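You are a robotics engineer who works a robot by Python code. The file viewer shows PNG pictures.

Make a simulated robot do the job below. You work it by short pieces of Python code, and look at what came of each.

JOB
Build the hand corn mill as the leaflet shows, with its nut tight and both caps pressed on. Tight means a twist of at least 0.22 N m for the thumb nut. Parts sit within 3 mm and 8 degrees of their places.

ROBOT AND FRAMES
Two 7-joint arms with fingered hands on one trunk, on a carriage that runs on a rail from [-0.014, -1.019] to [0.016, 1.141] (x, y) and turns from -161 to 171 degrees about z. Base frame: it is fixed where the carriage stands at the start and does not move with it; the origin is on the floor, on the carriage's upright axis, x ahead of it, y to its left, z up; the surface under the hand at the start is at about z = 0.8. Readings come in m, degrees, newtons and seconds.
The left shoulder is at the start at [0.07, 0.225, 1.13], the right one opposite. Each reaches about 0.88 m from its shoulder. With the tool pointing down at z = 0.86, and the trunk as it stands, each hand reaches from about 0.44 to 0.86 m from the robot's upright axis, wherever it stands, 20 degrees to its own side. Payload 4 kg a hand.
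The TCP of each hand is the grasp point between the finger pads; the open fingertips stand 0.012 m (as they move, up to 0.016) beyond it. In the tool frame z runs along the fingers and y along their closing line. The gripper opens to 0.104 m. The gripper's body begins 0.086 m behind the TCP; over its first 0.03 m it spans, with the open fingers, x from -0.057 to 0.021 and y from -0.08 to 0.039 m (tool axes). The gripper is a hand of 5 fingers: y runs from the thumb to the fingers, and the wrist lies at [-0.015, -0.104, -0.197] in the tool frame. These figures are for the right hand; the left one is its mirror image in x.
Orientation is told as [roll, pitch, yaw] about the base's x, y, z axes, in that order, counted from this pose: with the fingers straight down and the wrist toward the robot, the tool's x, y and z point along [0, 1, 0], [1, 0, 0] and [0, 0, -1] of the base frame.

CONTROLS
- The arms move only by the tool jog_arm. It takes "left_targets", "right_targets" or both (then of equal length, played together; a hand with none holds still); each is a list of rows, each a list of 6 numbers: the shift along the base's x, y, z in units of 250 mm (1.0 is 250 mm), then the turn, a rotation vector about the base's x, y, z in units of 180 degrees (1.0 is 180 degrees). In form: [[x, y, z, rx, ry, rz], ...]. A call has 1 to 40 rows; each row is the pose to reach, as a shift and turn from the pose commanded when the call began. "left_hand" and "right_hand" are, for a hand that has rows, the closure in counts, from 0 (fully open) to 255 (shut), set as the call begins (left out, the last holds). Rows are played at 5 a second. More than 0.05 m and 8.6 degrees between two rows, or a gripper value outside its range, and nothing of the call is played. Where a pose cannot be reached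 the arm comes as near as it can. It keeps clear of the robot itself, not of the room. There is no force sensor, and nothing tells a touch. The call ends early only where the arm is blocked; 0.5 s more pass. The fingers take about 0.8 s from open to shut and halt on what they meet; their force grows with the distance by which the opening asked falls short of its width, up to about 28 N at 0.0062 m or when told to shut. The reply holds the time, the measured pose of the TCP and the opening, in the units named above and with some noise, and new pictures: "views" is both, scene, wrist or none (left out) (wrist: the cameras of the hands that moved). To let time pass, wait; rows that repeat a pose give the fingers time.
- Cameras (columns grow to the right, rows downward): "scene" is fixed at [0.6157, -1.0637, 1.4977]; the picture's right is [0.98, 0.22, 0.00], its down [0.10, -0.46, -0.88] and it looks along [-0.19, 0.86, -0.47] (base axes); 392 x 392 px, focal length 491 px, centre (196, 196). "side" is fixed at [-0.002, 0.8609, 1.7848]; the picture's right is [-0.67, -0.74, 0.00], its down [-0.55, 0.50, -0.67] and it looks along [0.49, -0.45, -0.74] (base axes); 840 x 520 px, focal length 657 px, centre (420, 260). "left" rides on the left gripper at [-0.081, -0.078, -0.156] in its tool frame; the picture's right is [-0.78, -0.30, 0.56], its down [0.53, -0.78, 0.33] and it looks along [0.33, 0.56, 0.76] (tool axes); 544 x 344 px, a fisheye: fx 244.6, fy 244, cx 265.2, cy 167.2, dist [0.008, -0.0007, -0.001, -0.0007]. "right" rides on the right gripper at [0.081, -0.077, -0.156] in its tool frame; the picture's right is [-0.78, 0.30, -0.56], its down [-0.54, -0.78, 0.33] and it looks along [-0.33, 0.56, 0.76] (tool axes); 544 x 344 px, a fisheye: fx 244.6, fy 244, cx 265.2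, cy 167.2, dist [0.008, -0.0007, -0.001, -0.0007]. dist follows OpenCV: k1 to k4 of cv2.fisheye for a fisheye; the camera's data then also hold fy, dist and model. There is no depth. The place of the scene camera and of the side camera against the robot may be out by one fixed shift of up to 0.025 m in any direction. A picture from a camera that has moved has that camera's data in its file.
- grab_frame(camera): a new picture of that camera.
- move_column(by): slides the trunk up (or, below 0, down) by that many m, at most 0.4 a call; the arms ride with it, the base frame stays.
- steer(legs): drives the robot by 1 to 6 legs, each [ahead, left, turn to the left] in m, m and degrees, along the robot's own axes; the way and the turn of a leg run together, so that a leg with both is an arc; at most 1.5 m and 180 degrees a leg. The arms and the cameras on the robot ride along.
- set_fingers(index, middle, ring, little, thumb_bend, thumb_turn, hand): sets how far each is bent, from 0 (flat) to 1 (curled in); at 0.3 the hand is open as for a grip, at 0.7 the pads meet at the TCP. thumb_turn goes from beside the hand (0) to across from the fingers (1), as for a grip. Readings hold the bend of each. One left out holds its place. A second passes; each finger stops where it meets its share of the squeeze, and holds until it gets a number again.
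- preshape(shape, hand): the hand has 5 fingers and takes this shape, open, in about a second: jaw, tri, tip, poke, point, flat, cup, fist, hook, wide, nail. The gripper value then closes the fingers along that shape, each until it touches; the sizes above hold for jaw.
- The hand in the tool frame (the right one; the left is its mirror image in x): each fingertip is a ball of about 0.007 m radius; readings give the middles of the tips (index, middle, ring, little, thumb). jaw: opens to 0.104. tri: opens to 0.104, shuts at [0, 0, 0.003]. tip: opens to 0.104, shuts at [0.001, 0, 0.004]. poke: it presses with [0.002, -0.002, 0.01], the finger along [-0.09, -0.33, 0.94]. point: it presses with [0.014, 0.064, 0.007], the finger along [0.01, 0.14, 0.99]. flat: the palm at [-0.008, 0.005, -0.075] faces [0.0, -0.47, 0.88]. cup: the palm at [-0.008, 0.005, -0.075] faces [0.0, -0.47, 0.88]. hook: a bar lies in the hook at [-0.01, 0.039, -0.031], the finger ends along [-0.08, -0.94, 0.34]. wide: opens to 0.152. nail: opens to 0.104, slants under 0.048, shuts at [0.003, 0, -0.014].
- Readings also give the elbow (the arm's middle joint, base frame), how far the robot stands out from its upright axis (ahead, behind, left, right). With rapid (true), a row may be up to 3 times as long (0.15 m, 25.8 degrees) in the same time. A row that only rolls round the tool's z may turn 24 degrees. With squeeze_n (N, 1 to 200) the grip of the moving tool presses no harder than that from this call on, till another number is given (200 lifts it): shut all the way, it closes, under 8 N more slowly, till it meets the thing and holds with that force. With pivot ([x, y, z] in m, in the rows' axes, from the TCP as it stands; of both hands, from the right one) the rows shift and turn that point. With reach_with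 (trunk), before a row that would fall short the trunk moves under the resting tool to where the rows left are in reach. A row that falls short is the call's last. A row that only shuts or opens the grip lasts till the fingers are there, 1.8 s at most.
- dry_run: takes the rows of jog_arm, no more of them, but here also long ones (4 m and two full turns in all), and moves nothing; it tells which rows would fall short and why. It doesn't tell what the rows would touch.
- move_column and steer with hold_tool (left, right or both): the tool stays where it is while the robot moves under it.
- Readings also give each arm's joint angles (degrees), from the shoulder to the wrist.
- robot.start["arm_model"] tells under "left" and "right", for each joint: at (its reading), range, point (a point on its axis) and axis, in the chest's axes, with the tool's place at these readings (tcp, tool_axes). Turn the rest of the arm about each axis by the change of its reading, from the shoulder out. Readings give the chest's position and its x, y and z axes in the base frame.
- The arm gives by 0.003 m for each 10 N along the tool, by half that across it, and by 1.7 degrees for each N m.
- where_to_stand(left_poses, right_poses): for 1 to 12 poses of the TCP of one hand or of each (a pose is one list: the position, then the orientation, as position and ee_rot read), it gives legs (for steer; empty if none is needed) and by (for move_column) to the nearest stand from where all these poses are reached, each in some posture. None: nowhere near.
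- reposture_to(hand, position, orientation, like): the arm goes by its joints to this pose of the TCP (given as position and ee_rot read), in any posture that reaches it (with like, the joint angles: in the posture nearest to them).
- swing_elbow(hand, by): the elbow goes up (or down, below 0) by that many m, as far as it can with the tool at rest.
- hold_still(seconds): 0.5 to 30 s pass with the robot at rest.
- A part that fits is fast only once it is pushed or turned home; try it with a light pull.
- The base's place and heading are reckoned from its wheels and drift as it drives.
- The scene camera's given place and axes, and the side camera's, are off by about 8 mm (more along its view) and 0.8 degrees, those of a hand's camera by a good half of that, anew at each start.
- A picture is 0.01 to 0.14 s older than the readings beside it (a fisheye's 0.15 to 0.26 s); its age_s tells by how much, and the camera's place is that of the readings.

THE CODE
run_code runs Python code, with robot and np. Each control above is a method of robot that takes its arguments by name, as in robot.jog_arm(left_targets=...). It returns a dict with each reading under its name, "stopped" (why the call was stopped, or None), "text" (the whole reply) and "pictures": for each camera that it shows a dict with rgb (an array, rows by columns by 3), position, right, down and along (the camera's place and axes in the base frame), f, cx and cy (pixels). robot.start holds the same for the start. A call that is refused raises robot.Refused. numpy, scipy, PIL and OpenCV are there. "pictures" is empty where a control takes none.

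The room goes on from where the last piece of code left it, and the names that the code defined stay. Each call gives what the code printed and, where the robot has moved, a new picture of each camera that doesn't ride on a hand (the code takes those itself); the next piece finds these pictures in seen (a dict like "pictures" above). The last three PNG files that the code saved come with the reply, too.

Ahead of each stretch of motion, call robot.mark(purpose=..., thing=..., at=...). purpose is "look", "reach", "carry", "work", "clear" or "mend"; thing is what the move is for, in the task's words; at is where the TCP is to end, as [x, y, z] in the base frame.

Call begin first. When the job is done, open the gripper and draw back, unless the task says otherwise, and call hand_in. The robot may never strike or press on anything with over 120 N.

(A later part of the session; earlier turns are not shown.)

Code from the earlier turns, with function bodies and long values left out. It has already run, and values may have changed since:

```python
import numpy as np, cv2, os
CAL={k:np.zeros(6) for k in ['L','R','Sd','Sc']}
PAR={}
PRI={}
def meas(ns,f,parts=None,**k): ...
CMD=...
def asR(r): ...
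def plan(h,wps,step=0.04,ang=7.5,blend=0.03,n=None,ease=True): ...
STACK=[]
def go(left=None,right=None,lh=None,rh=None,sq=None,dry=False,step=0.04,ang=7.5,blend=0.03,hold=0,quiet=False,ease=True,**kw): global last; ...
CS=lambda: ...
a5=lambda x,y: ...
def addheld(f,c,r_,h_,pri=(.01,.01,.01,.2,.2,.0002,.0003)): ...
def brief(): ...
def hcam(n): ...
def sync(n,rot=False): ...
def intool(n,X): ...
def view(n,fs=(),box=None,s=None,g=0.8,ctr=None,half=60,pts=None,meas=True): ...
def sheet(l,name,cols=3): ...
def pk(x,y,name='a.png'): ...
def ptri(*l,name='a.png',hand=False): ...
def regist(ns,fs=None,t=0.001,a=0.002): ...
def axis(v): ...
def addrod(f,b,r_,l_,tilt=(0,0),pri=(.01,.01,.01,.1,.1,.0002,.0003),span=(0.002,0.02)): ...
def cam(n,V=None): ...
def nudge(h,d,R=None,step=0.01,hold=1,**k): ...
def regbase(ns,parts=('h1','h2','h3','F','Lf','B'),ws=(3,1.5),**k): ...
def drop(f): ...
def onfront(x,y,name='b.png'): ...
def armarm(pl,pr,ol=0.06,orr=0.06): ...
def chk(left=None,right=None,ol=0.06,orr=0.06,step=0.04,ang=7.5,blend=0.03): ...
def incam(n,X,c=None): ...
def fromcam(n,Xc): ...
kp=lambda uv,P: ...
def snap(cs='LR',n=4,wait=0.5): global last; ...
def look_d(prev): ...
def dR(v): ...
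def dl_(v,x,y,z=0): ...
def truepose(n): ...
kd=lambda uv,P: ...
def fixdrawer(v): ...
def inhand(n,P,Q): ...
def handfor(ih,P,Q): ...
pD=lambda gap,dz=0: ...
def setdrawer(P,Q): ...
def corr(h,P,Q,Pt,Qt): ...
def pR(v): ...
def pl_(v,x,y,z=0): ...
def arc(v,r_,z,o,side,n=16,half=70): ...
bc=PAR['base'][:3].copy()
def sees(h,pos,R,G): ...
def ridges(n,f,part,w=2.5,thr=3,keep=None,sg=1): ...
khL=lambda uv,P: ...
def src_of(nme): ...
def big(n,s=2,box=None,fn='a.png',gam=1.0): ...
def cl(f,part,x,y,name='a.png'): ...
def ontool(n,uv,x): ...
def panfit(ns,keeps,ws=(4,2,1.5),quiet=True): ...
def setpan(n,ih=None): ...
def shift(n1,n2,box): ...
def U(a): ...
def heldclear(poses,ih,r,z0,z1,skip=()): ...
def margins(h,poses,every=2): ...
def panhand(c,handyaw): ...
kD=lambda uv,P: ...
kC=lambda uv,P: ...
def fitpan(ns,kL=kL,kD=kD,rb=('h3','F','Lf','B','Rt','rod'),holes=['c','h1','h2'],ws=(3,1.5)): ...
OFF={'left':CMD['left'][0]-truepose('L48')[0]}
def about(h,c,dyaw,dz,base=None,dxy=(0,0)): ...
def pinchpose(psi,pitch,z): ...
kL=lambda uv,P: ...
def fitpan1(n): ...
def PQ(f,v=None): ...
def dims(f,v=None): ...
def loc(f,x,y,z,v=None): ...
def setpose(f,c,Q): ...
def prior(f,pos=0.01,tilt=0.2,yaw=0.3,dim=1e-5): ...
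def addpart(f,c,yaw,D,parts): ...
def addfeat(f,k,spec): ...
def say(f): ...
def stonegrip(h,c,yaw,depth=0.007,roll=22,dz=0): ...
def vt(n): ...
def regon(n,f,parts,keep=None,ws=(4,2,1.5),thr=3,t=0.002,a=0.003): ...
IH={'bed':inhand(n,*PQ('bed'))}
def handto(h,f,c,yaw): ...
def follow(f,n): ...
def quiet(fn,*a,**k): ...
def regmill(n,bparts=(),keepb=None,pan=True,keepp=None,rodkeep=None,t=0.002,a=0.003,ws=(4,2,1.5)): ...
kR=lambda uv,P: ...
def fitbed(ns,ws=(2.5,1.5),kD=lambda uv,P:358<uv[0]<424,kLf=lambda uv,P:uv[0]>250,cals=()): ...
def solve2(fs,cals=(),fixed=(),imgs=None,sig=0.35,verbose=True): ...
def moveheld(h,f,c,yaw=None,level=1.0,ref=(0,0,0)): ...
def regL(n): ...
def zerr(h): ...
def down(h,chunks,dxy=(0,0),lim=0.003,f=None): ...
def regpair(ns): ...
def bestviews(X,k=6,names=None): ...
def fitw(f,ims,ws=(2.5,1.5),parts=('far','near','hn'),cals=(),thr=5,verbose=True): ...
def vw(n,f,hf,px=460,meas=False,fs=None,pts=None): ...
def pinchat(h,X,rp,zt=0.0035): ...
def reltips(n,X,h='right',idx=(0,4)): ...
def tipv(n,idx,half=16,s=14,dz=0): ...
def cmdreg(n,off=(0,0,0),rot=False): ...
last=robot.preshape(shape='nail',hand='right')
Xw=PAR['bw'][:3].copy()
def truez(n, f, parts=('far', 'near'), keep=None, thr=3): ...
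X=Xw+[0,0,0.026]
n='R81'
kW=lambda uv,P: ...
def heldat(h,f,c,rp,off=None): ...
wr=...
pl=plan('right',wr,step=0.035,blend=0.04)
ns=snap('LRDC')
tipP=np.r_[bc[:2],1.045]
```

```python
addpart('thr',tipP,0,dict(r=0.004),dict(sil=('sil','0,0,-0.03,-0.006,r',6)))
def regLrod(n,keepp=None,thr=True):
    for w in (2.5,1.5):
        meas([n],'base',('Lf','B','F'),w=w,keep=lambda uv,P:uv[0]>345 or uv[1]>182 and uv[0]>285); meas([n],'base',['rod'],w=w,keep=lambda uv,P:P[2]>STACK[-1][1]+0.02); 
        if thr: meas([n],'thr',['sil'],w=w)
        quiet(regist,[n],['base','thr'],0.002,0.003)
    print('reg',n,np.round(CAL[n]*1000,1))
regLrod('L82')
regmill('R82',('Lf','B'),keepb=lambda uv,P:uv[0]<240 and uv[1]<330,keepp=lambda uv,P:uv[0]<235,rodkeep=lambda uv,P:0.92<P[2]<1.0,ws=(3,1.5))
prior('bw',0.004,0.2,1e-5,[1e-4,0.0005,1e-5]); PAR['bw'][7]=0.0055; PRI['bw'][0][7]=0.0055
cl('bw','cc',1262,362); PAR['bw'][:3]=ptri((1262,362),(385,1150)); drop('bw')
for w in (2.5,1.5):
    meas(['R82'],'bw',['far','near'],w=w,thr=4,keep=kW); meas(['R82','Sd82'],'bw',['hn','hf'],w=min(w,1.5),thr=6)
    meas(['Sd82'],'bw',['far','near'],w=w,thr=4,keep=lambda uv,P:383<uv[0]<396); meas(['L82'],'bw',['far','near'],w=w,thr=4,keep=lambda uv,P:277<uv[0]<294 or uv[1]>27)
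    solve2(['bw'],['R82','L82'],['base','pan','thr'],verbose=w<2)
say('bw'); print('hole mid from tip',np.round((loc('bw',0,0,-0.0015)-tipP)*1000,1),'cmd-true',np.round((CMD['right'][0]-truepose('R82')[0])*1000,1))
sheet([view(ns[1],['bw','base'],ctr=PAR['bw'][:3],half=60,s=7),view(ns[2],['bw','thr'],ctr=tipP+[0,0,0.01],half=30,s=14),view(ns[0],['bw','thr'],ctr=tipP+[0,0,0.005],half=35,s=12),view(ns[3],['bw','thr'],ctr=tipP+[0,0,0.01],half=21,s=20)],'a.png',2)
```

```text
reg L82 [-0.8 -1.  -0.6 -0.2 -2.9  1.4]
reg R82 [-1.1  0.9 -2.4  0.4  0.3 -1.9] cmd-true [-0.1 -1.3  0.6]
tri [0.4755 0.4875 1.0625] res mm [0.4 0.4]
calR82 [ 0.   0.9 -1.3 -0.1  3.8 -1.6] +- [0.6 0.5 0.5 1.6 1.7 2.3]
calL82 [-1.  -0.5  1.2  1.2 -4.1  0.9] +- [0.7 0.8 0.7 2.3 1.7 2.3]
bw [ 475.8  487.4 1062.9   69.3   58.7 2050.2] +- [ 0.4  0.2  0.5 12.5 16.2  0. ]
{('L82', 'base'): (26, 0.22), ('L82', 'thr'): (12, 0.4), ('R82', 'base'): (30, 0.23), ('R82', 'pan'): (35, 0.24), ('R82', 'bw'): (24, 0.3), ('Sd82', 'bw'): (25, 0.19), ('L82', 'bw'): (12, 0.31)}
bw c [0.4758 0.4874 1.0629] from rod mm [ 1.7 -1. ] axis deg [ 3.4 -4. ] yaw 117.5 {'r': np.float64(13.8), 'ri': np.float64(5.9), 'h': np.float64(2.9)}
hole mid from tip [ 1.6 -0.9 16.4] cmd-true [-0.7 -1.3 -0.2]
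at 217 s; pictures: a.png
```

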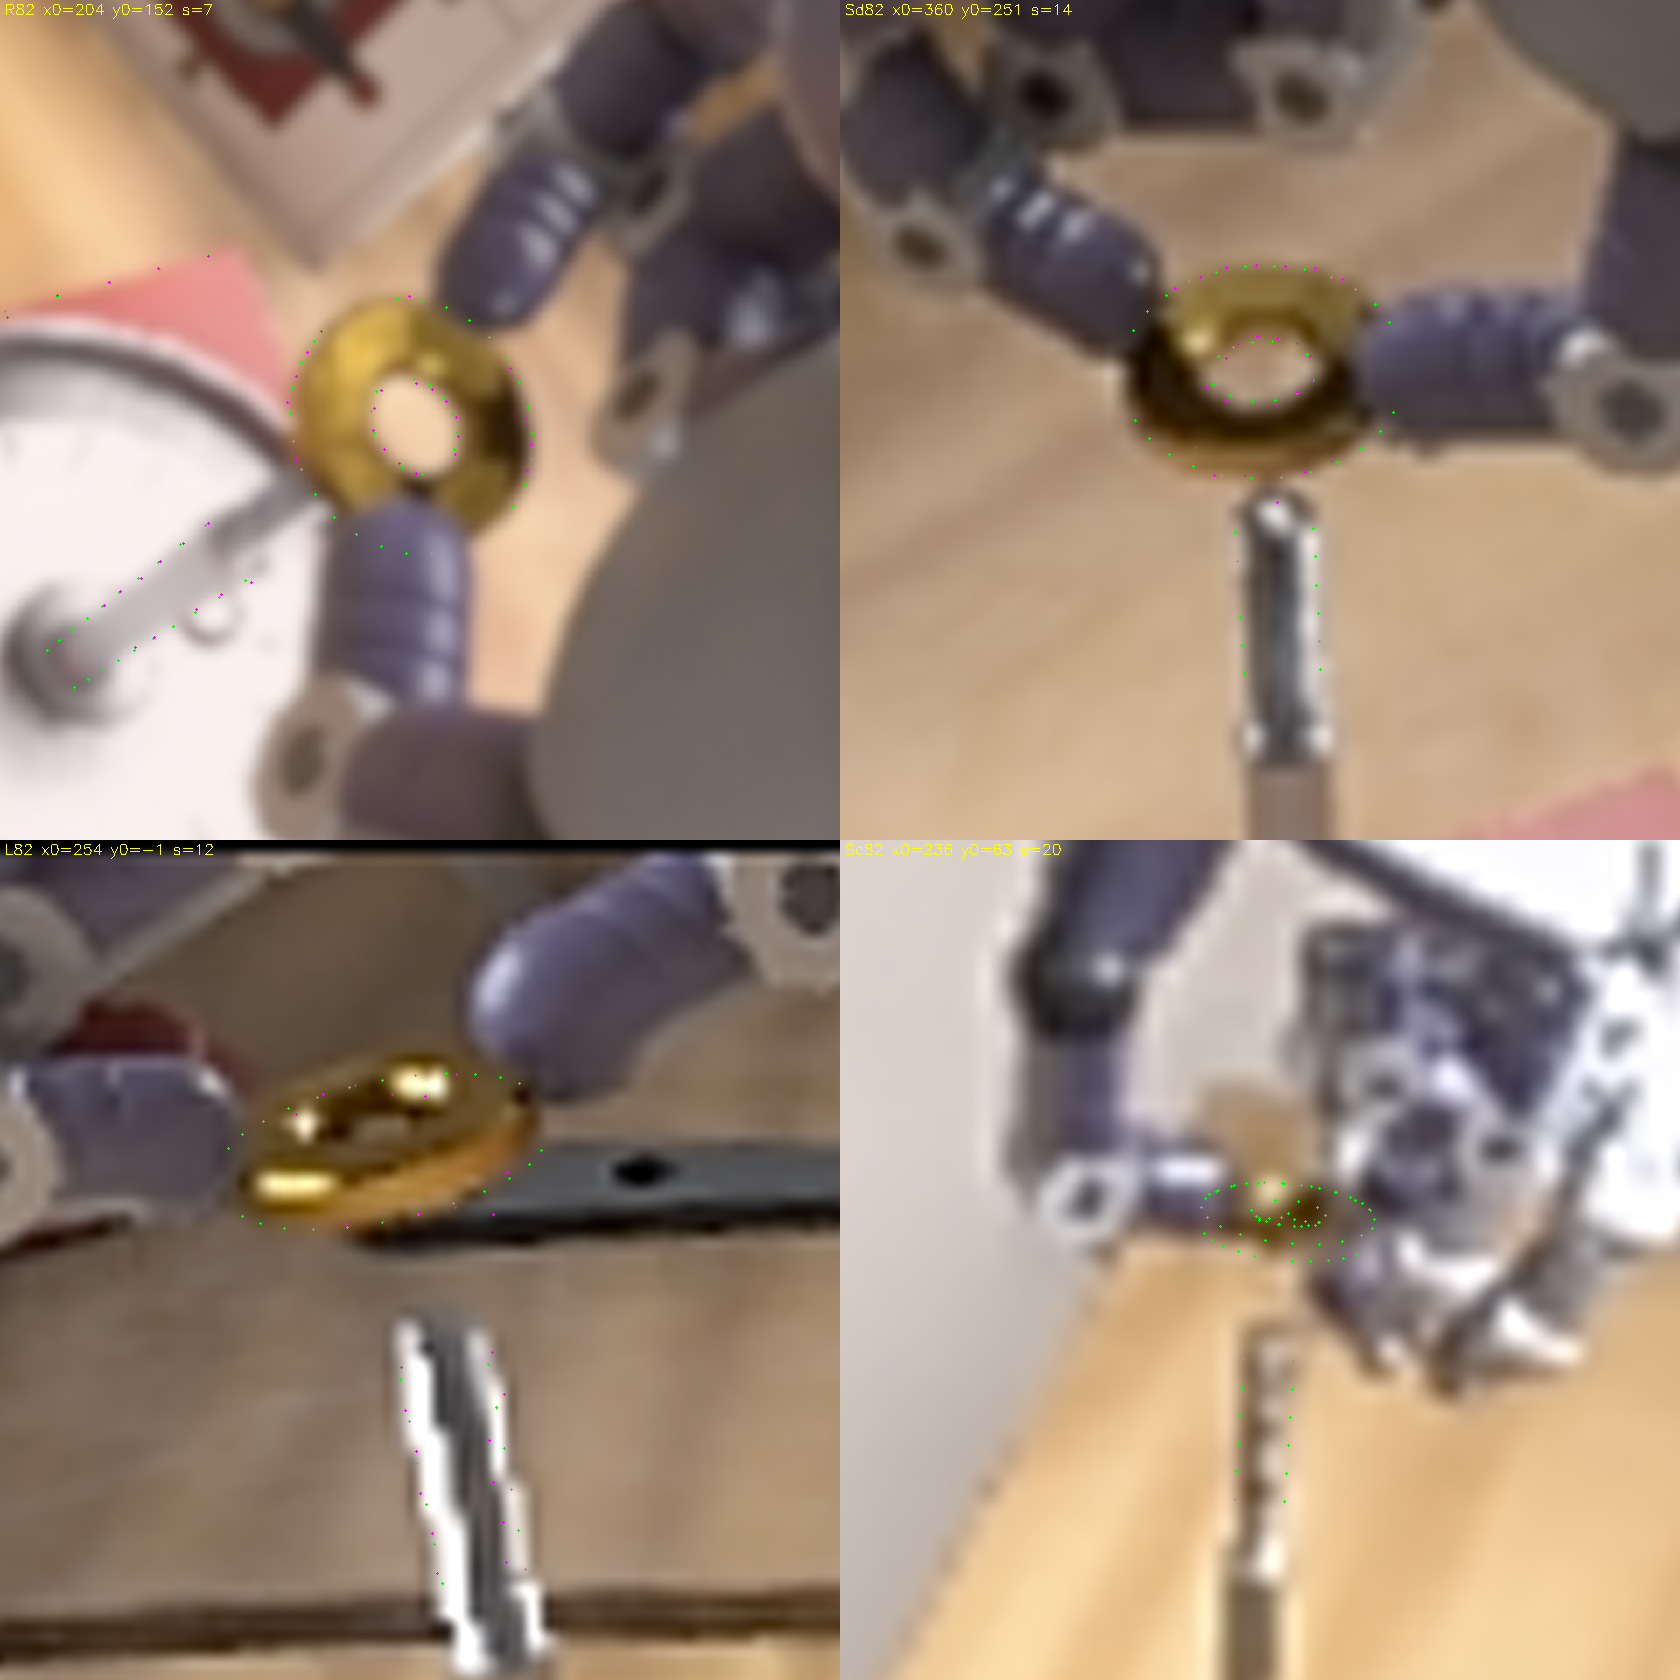

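```python
p=CMD['right'][0]; d=np.array([-0.0015,0.0009,0])
go(right=[(p+d+[0,0,-0.012],None),(p+d+[0,0,-0.028],None)],step=0.004,blend=0)
PAR['bw'][:3]+=d+[0,0,-0.028]; drop('bw')
ns=snap('LRD'); print(last['right_opening']); CAL[ns[0]]=CAL['L82'].copy(); CAL[ns[1]]=np.r_[CMD['right'][0]-np.array([-0.0007,-0.0013,-0.0002])-truepose(ns[1])[0],CAL['R82'][3:]]
X=PAR['bw'][:3]
sheet([view(ns[1],['bw'],ctr=X,half=60,s=7),view(ns[2],['bw'],ctr=X+[0,0,0.01],half=30,s=14),view(ns[0],['bw'],ctr=X+[0,0,0.01],half=35,s=12)],'a.png',2)
```

```text
t 219.5 right pos [0.4723, 0.4887, 1.0221] err mm [-0.3  1.7  1. ] rot [12.3, -0.1, 28.2] open 0.0212 q [103.1, -1.3, -108.1, 96.2, -116.5, 50.2, -90.7]
L83 tcp from cam [0.4776 0.6559 0.9989] [-22.22  -0.43 -60.31] minus cmd mm [ 1.2 -1.6 -1.1]
R83 tcp from cam [0.4717 0.4882 1.0219] [12.17  0.05 28.14] minus cmd mm [-1.   1.1  0.9]
0.0212
at 220 s; pictures: scene, side, a.png
```

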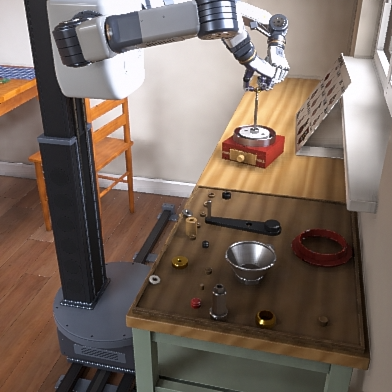

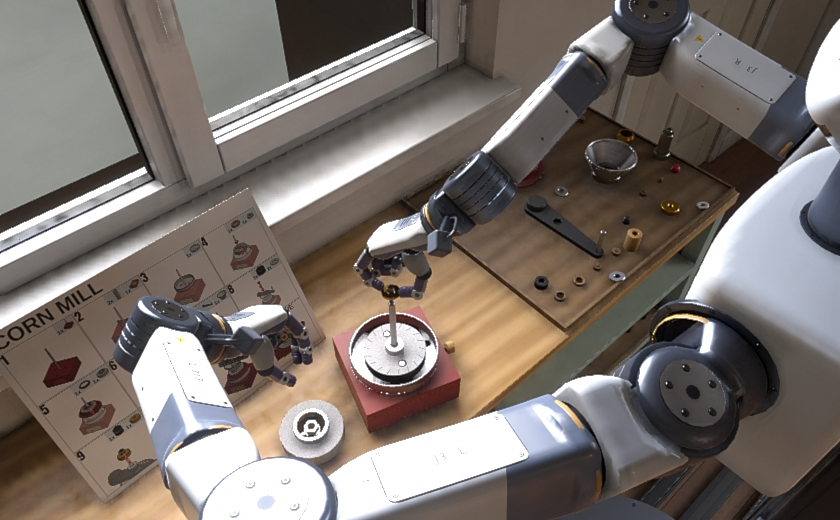

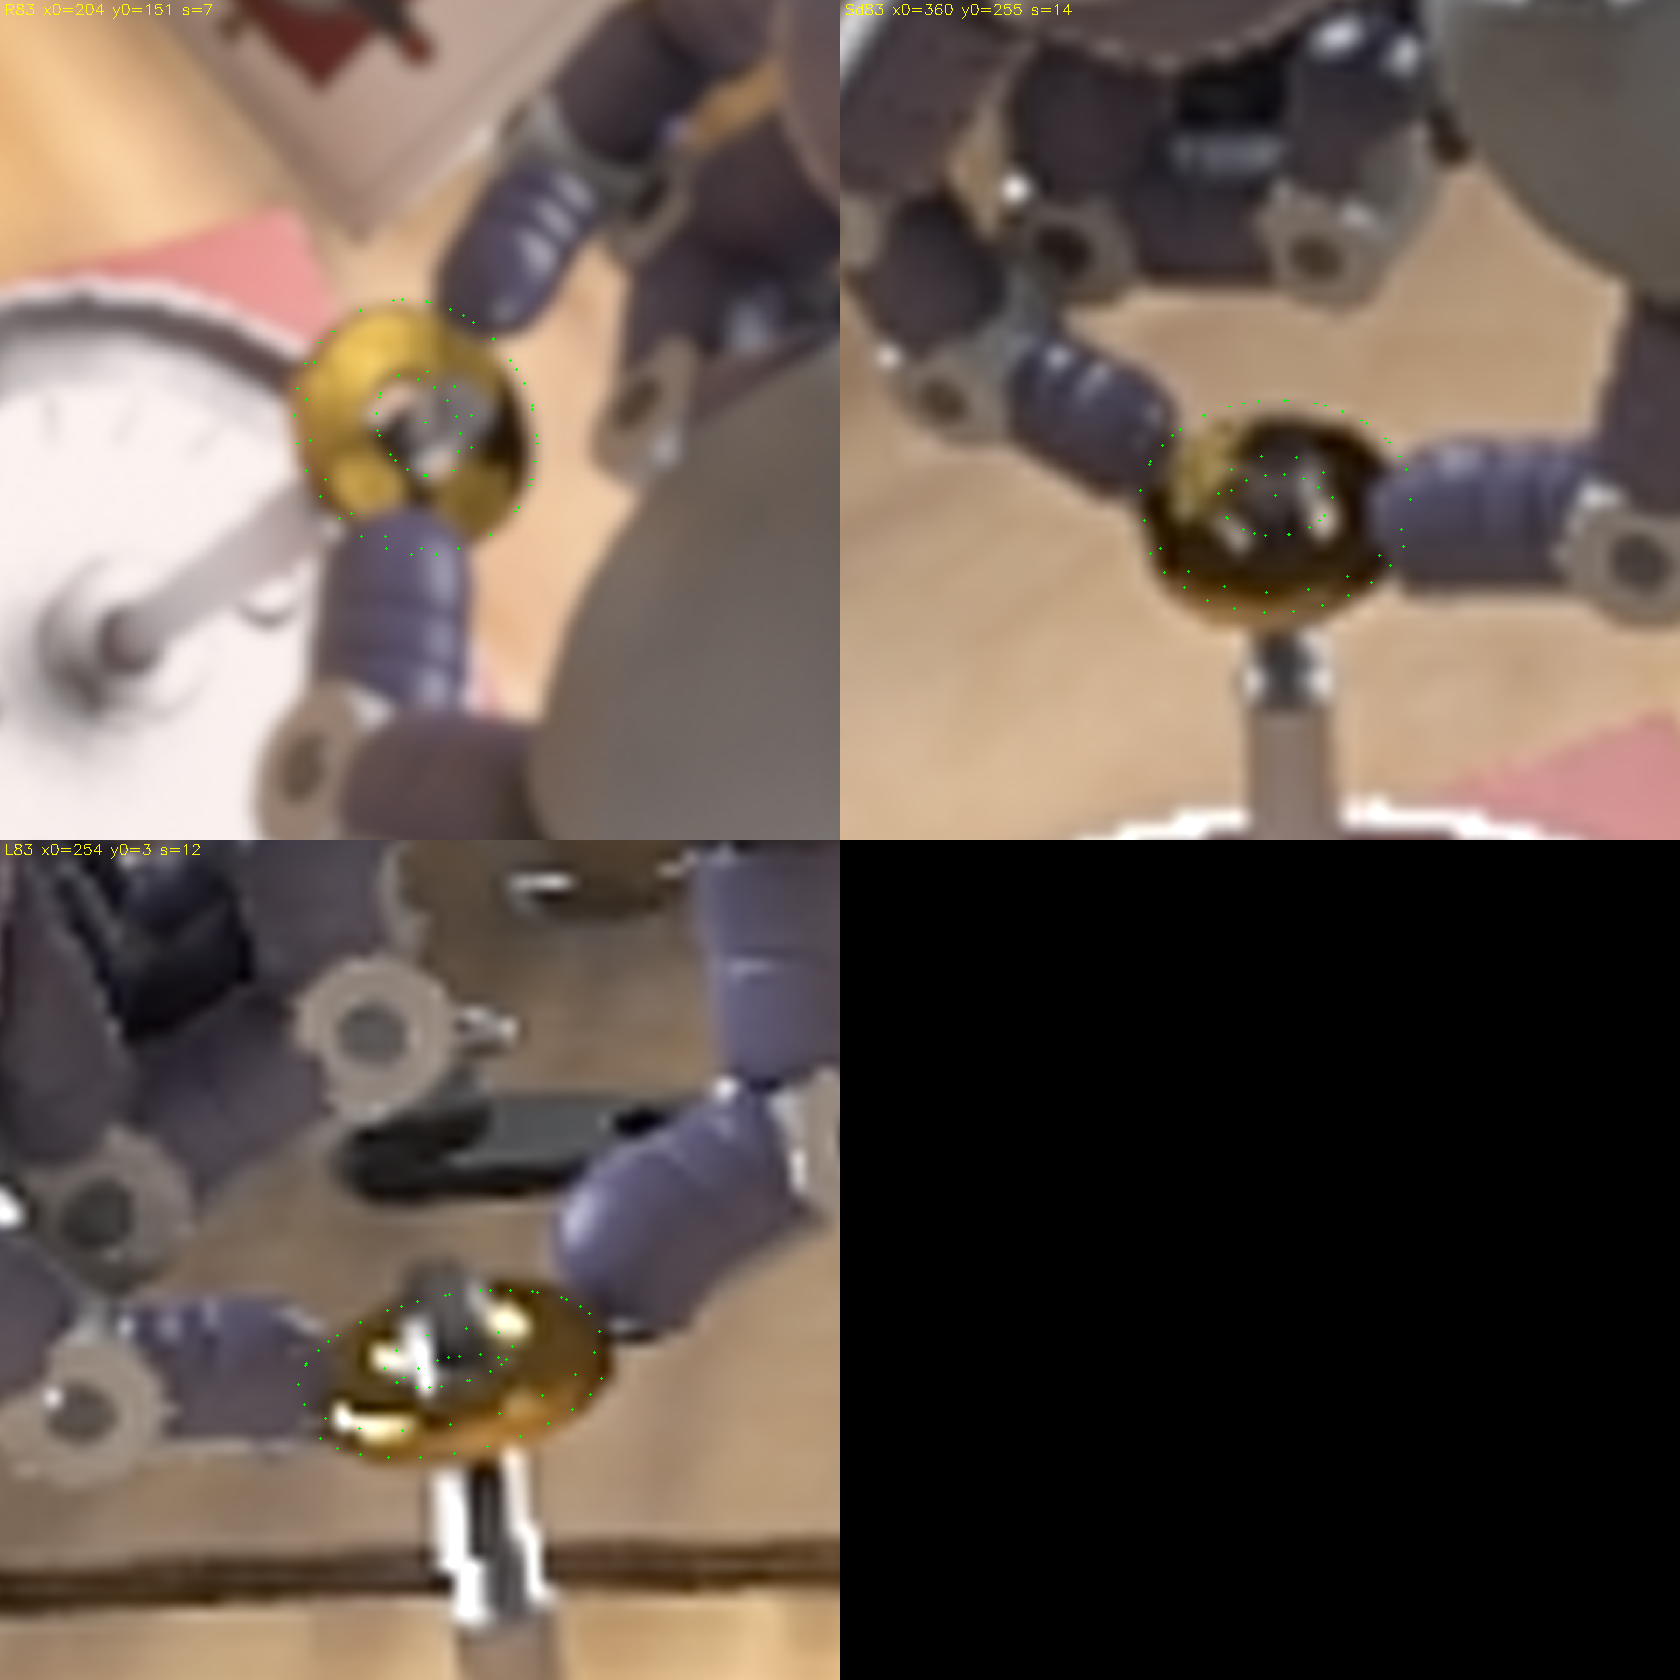

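```python
OFF['right']=np.array([-0.0002,-0.0019,-0.0002])
IH['bw']=inhand('R83',*PQ('bw')); print(IH['bw'][0])
wr=[heldat('right','bw',[bc[0],bc[1],1.018],[13,0,28]),heldat('right','bw',[bc[0],bc[1],1.004],[15,0,28]),heldat('right','bw',[bc[0],bc[1],0.993],[21,0,28]),heldat('right','bw',[bc[0],bc[1],0.965],[21,0,28])]
print(wr[0][0]-CMD['right'][0])
go(right=wr,step=0.007,ang=3,blend=0.004)
ns=snap('LRD'); print(last['right_opening']); CAL[ns[0]]=CAL['L82'].copy(); cmdreg(ns[1],OFF['right']); follow('bw',ns[1])
X=PAR['bw'][:3]
sheet([view(ns[1],['bw'],ctr=X+[0,0,0.04],half=105,s=4),view(ns[2],['bw'],ctr=X+[0,0,0.03],half=42,s=10),view(ns[0],['bw'],ctr=X+[0,0,0.03],half=52,s=8)],'a.png',2)
```

```text
[ 0.0023  0.0015 -0.0139]
[-0.0004 -0.0005 -0.0173]
t 222.7 right pos [0.4725, 0.49, 0.9507] err mm [ 1.1  1.8 -0.3] rot [21.2, -0.1, 28.1] open 0.0212 q [91.4, 2.1, -110.9, 95.1, -130.1, 41.5, -84.1]
L84 tcp from cam [0.4777 0.656  0.9989] [-22.22  -0.42 -60.31] minus cmd mm [ 1.3 -1.5 -1.1]
R84 tcp from cam [0.4717 0.4895 0.9504] [21.19 -0.06 28.13] minus cmd mm [ 0.3  1.3 -0.7]
0.0212
at 223 s; pictures: scene, side, a.png
```

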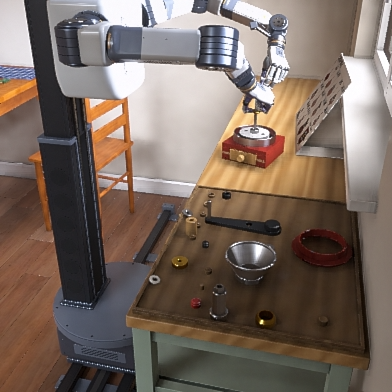

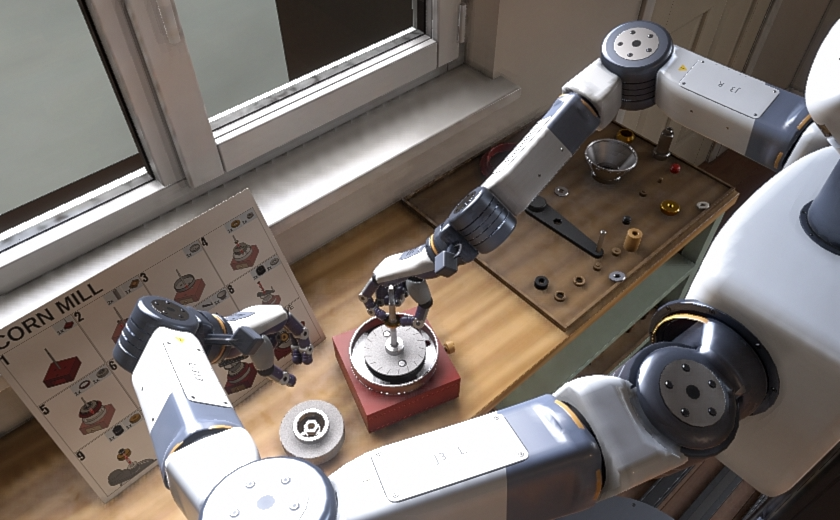

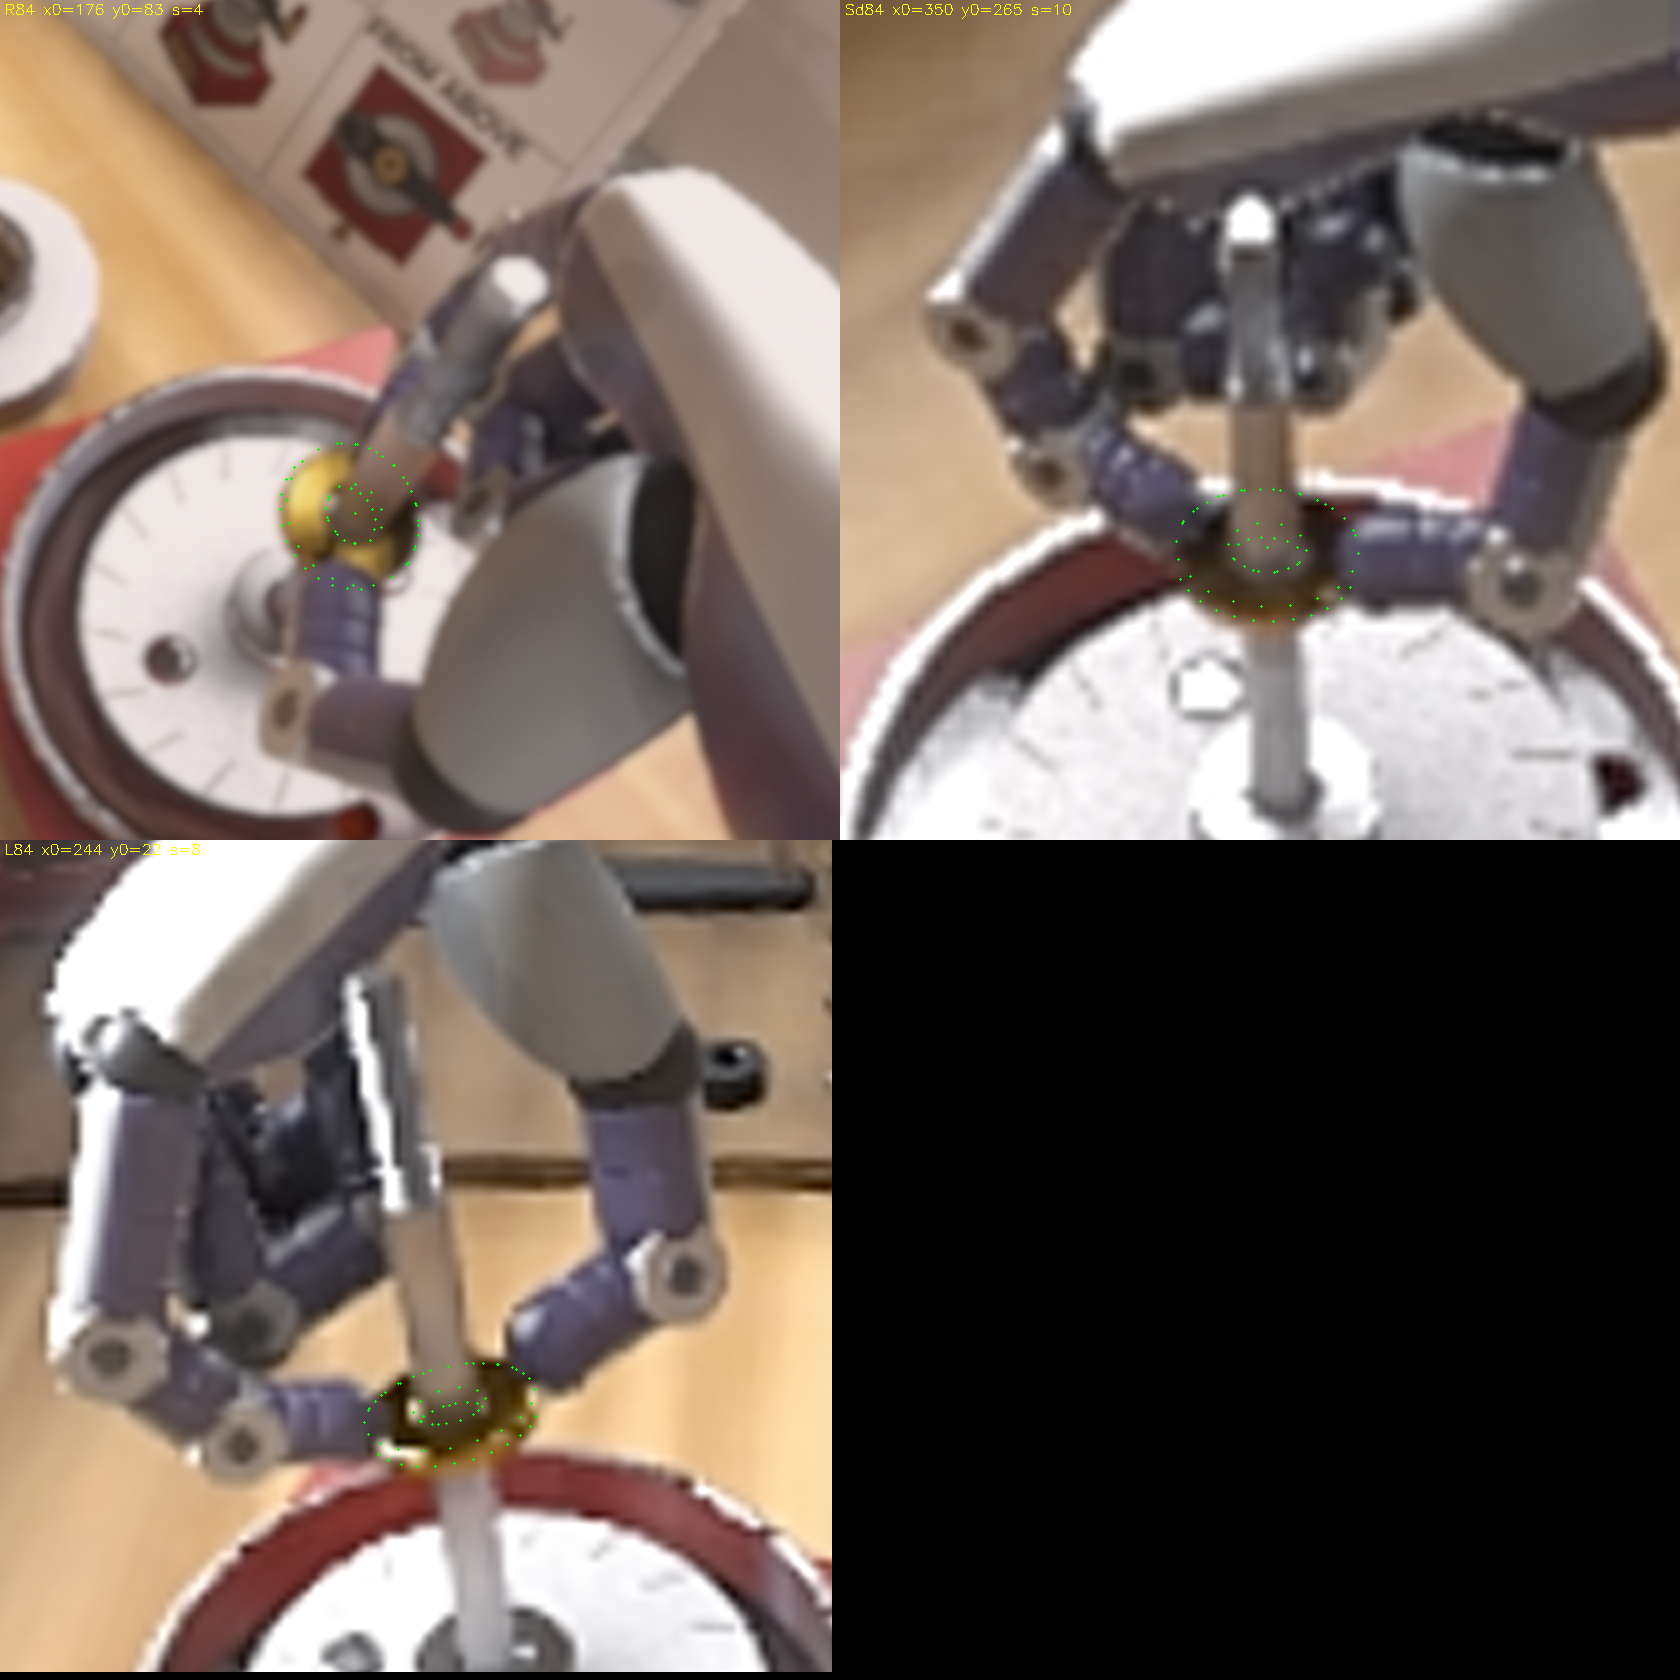

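```python
go(right=[heldat('right','bw',[bc[0],bc[1],0.9075],[21,0,28])],step=0.012)
ns=snap('LD',wait=0); CAL[ns[0]]=CAL['L82'].copy(); print(last['right_opening'])
if zerr('right')<0.0035:
    robot.mark(purpose='clear',thing='brass washer',at=[0.52,0.38,0.96])
    go(right=[(CMD['right'][0],None)],rh=150,sq=200,hold=1)
ns+=snap('LRD'); CAL[ns[2]]=CAL['L82'].copy(); cmdreg(ns[3],OFF['right']); drop('bw'); PAR['bw'][:6]=[bc[0],bc[1],0.9032,0,0,0]; X=PAR['bw'][:3]
sheet([view(ns[0],['bw'],ctr=X,half=42,s=10),view(ns[2],['bw'],ctr=X,half=42,s=10),view(ns[3],['bw'],ctr=X,half=60,s=7),view(ns[4],['bw'],ctr=X,half=35,s=12)],'a.png',2)
```

```text
t 225.1 right pos [0.4723, 0.4897, 0.8931] err mm [ 0.9  1.5 -0.4] rot [21.2, -0.2, 28.1] open 0.0208 q [84.2, 1.1, -113.3, 90.9, -138.0, 39.5, -82.3]
L85 tcp from cam [0.4778 0.6558 0.9989] [-22.21  -0.42 -60.31] minus cmd mm [ 1.4 -1.7 -1.1]
0.0208
t 226.8 right pos [0.472, 0.4897, 0.893] err mm [ 0.6  1.5 -0.5] rot [21.2, -0.1, 28.1] open 0.0424 q [84.2, 1.1, -113.3, 90.9, -137.9, 39.5, -82.3]
L86 tcp from cam [0.4776 0.6559 0.9989] [-22.22  -0.43 -60.31] minus cmd mm [ 1.2 -1.6 -1.1]
R86 tcp from cam [0.4716 0.489  0.8959] [21.13 -0.14 28.19] minus cmd mm [0.2 0.8 2.3]
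at 227 s; pictures: scene, side, a.png
```

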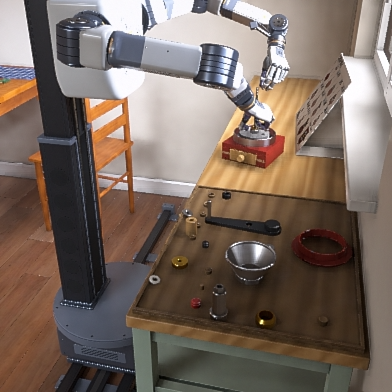

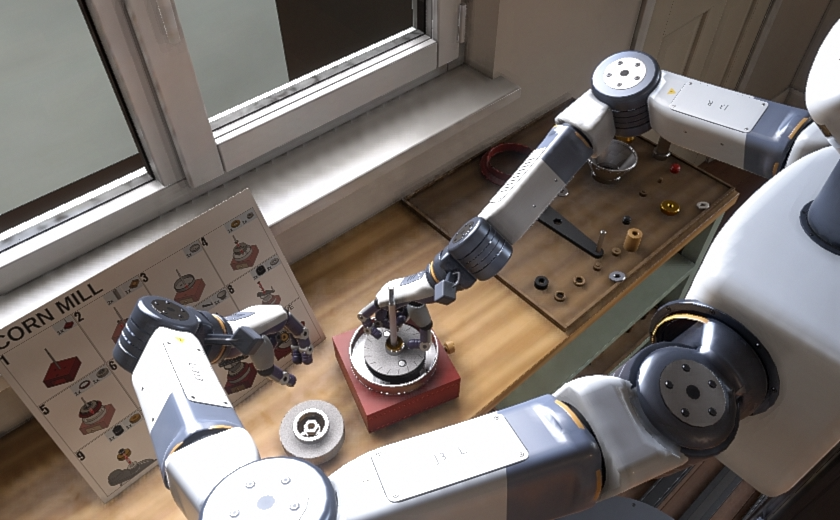

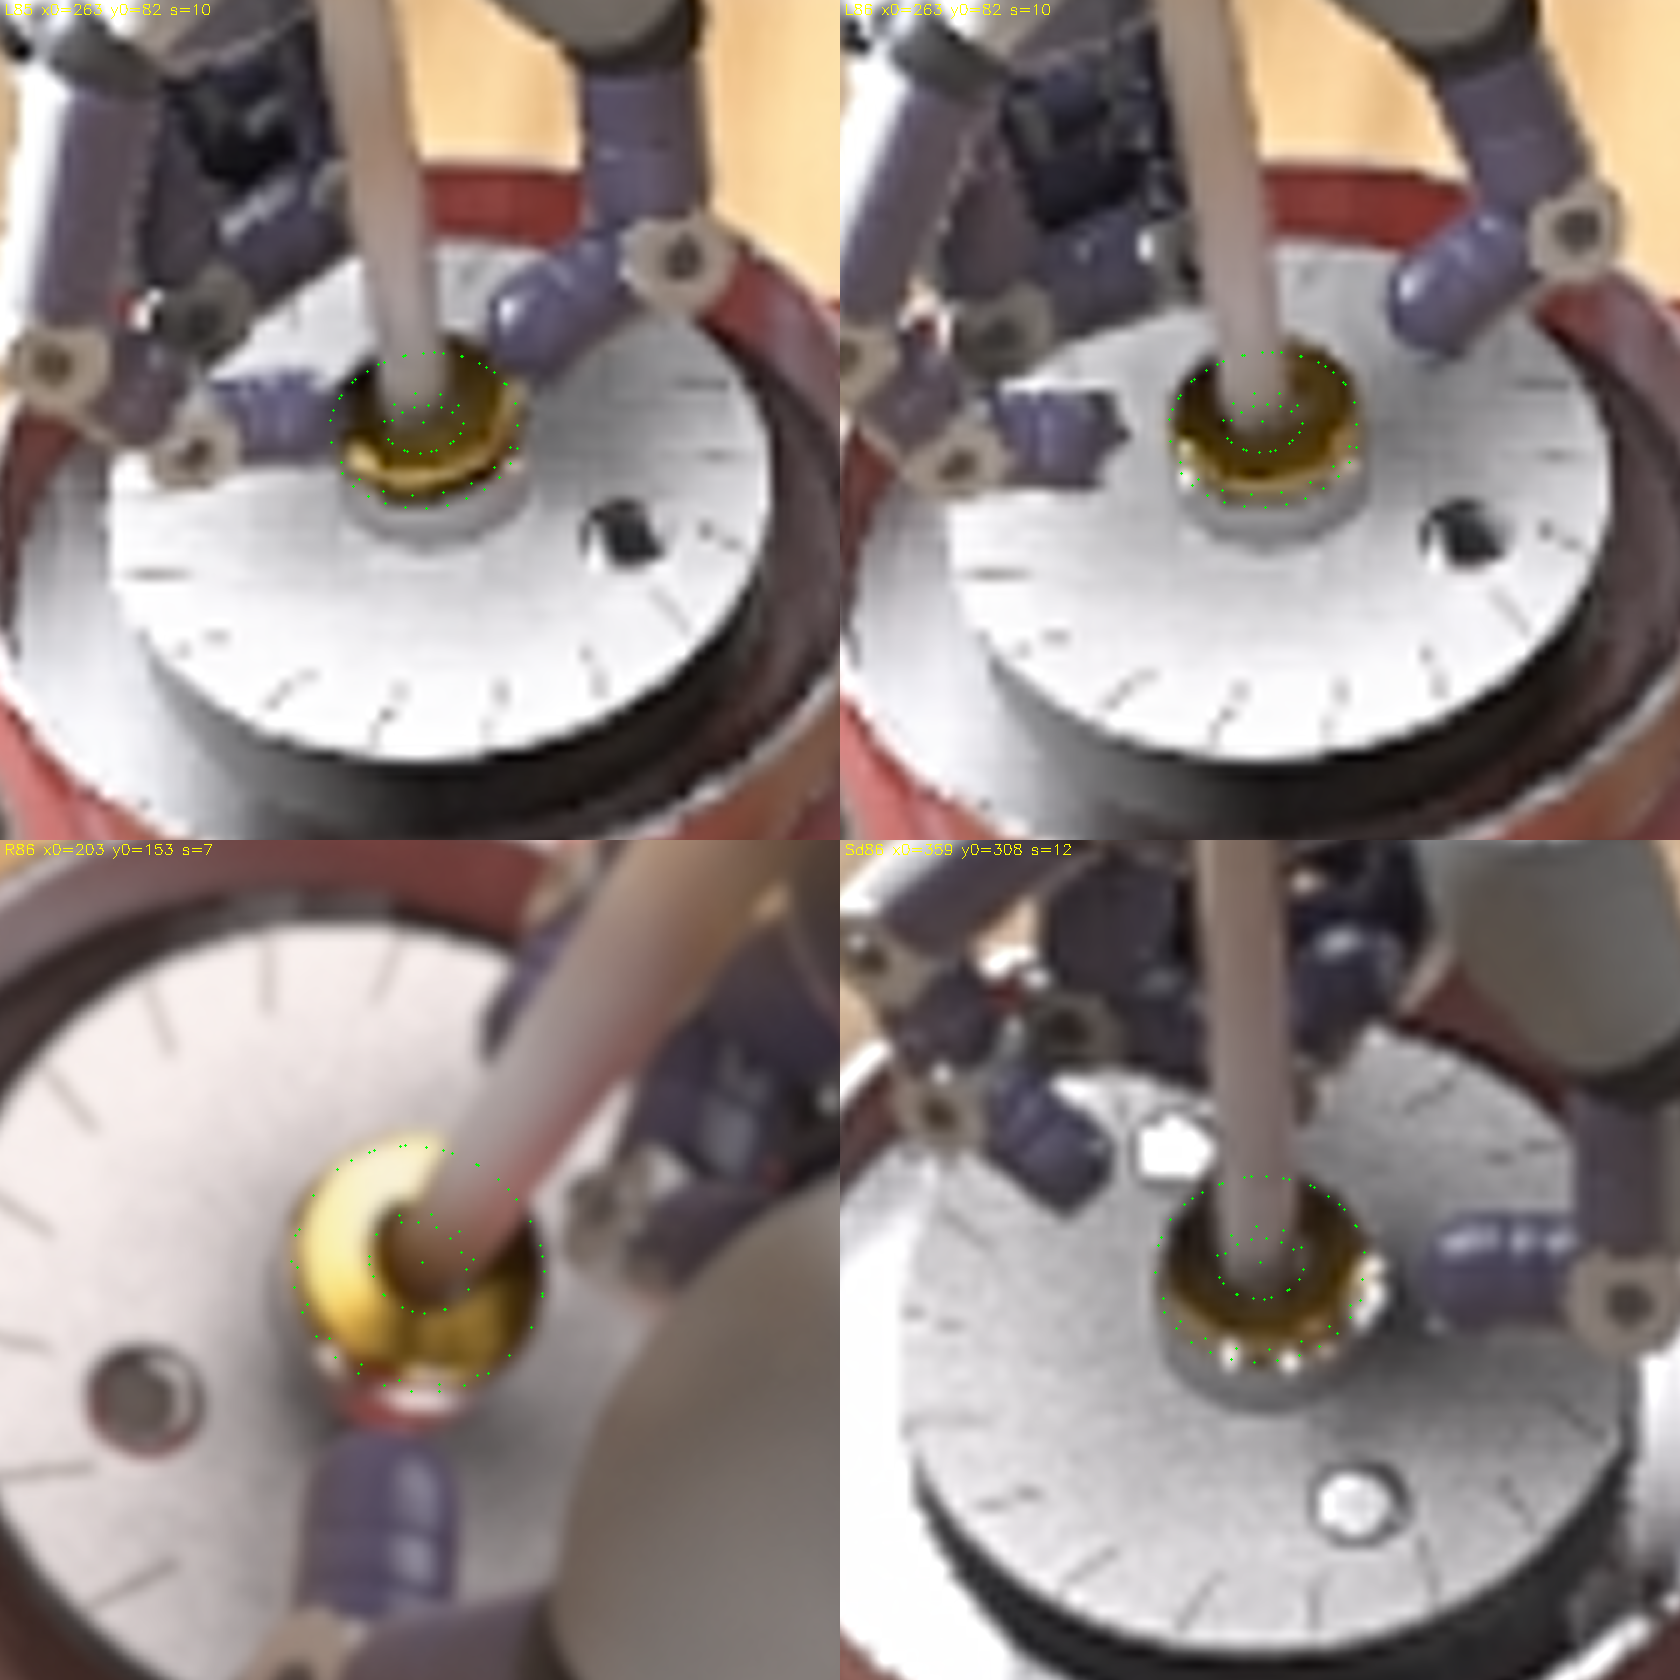

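```python
STACK[:]=[(0.071,0.8895),(0.015,0.904)]
X=np.array([0.69,-0.06,0.825])
sheet([view('R53',[],ctr=X,half=70,s=6),view('Sd60' if False else 'Sd81',[],ctr=X,half=42,s=10),view('Sc81',[],ctr=X,half=42,s=10),view('L49',[],box=(320,220,460,344),s=6)],'a.png',2)
print(PAR['runner4'],PAR['hub2'])
```

```text
[0.4802 0.6559 0.8298 0.0498 0.8036] [0.4988 0.2655 0.8382 0.0252 0.829 ]
at 227 s; pictures: a.png
```

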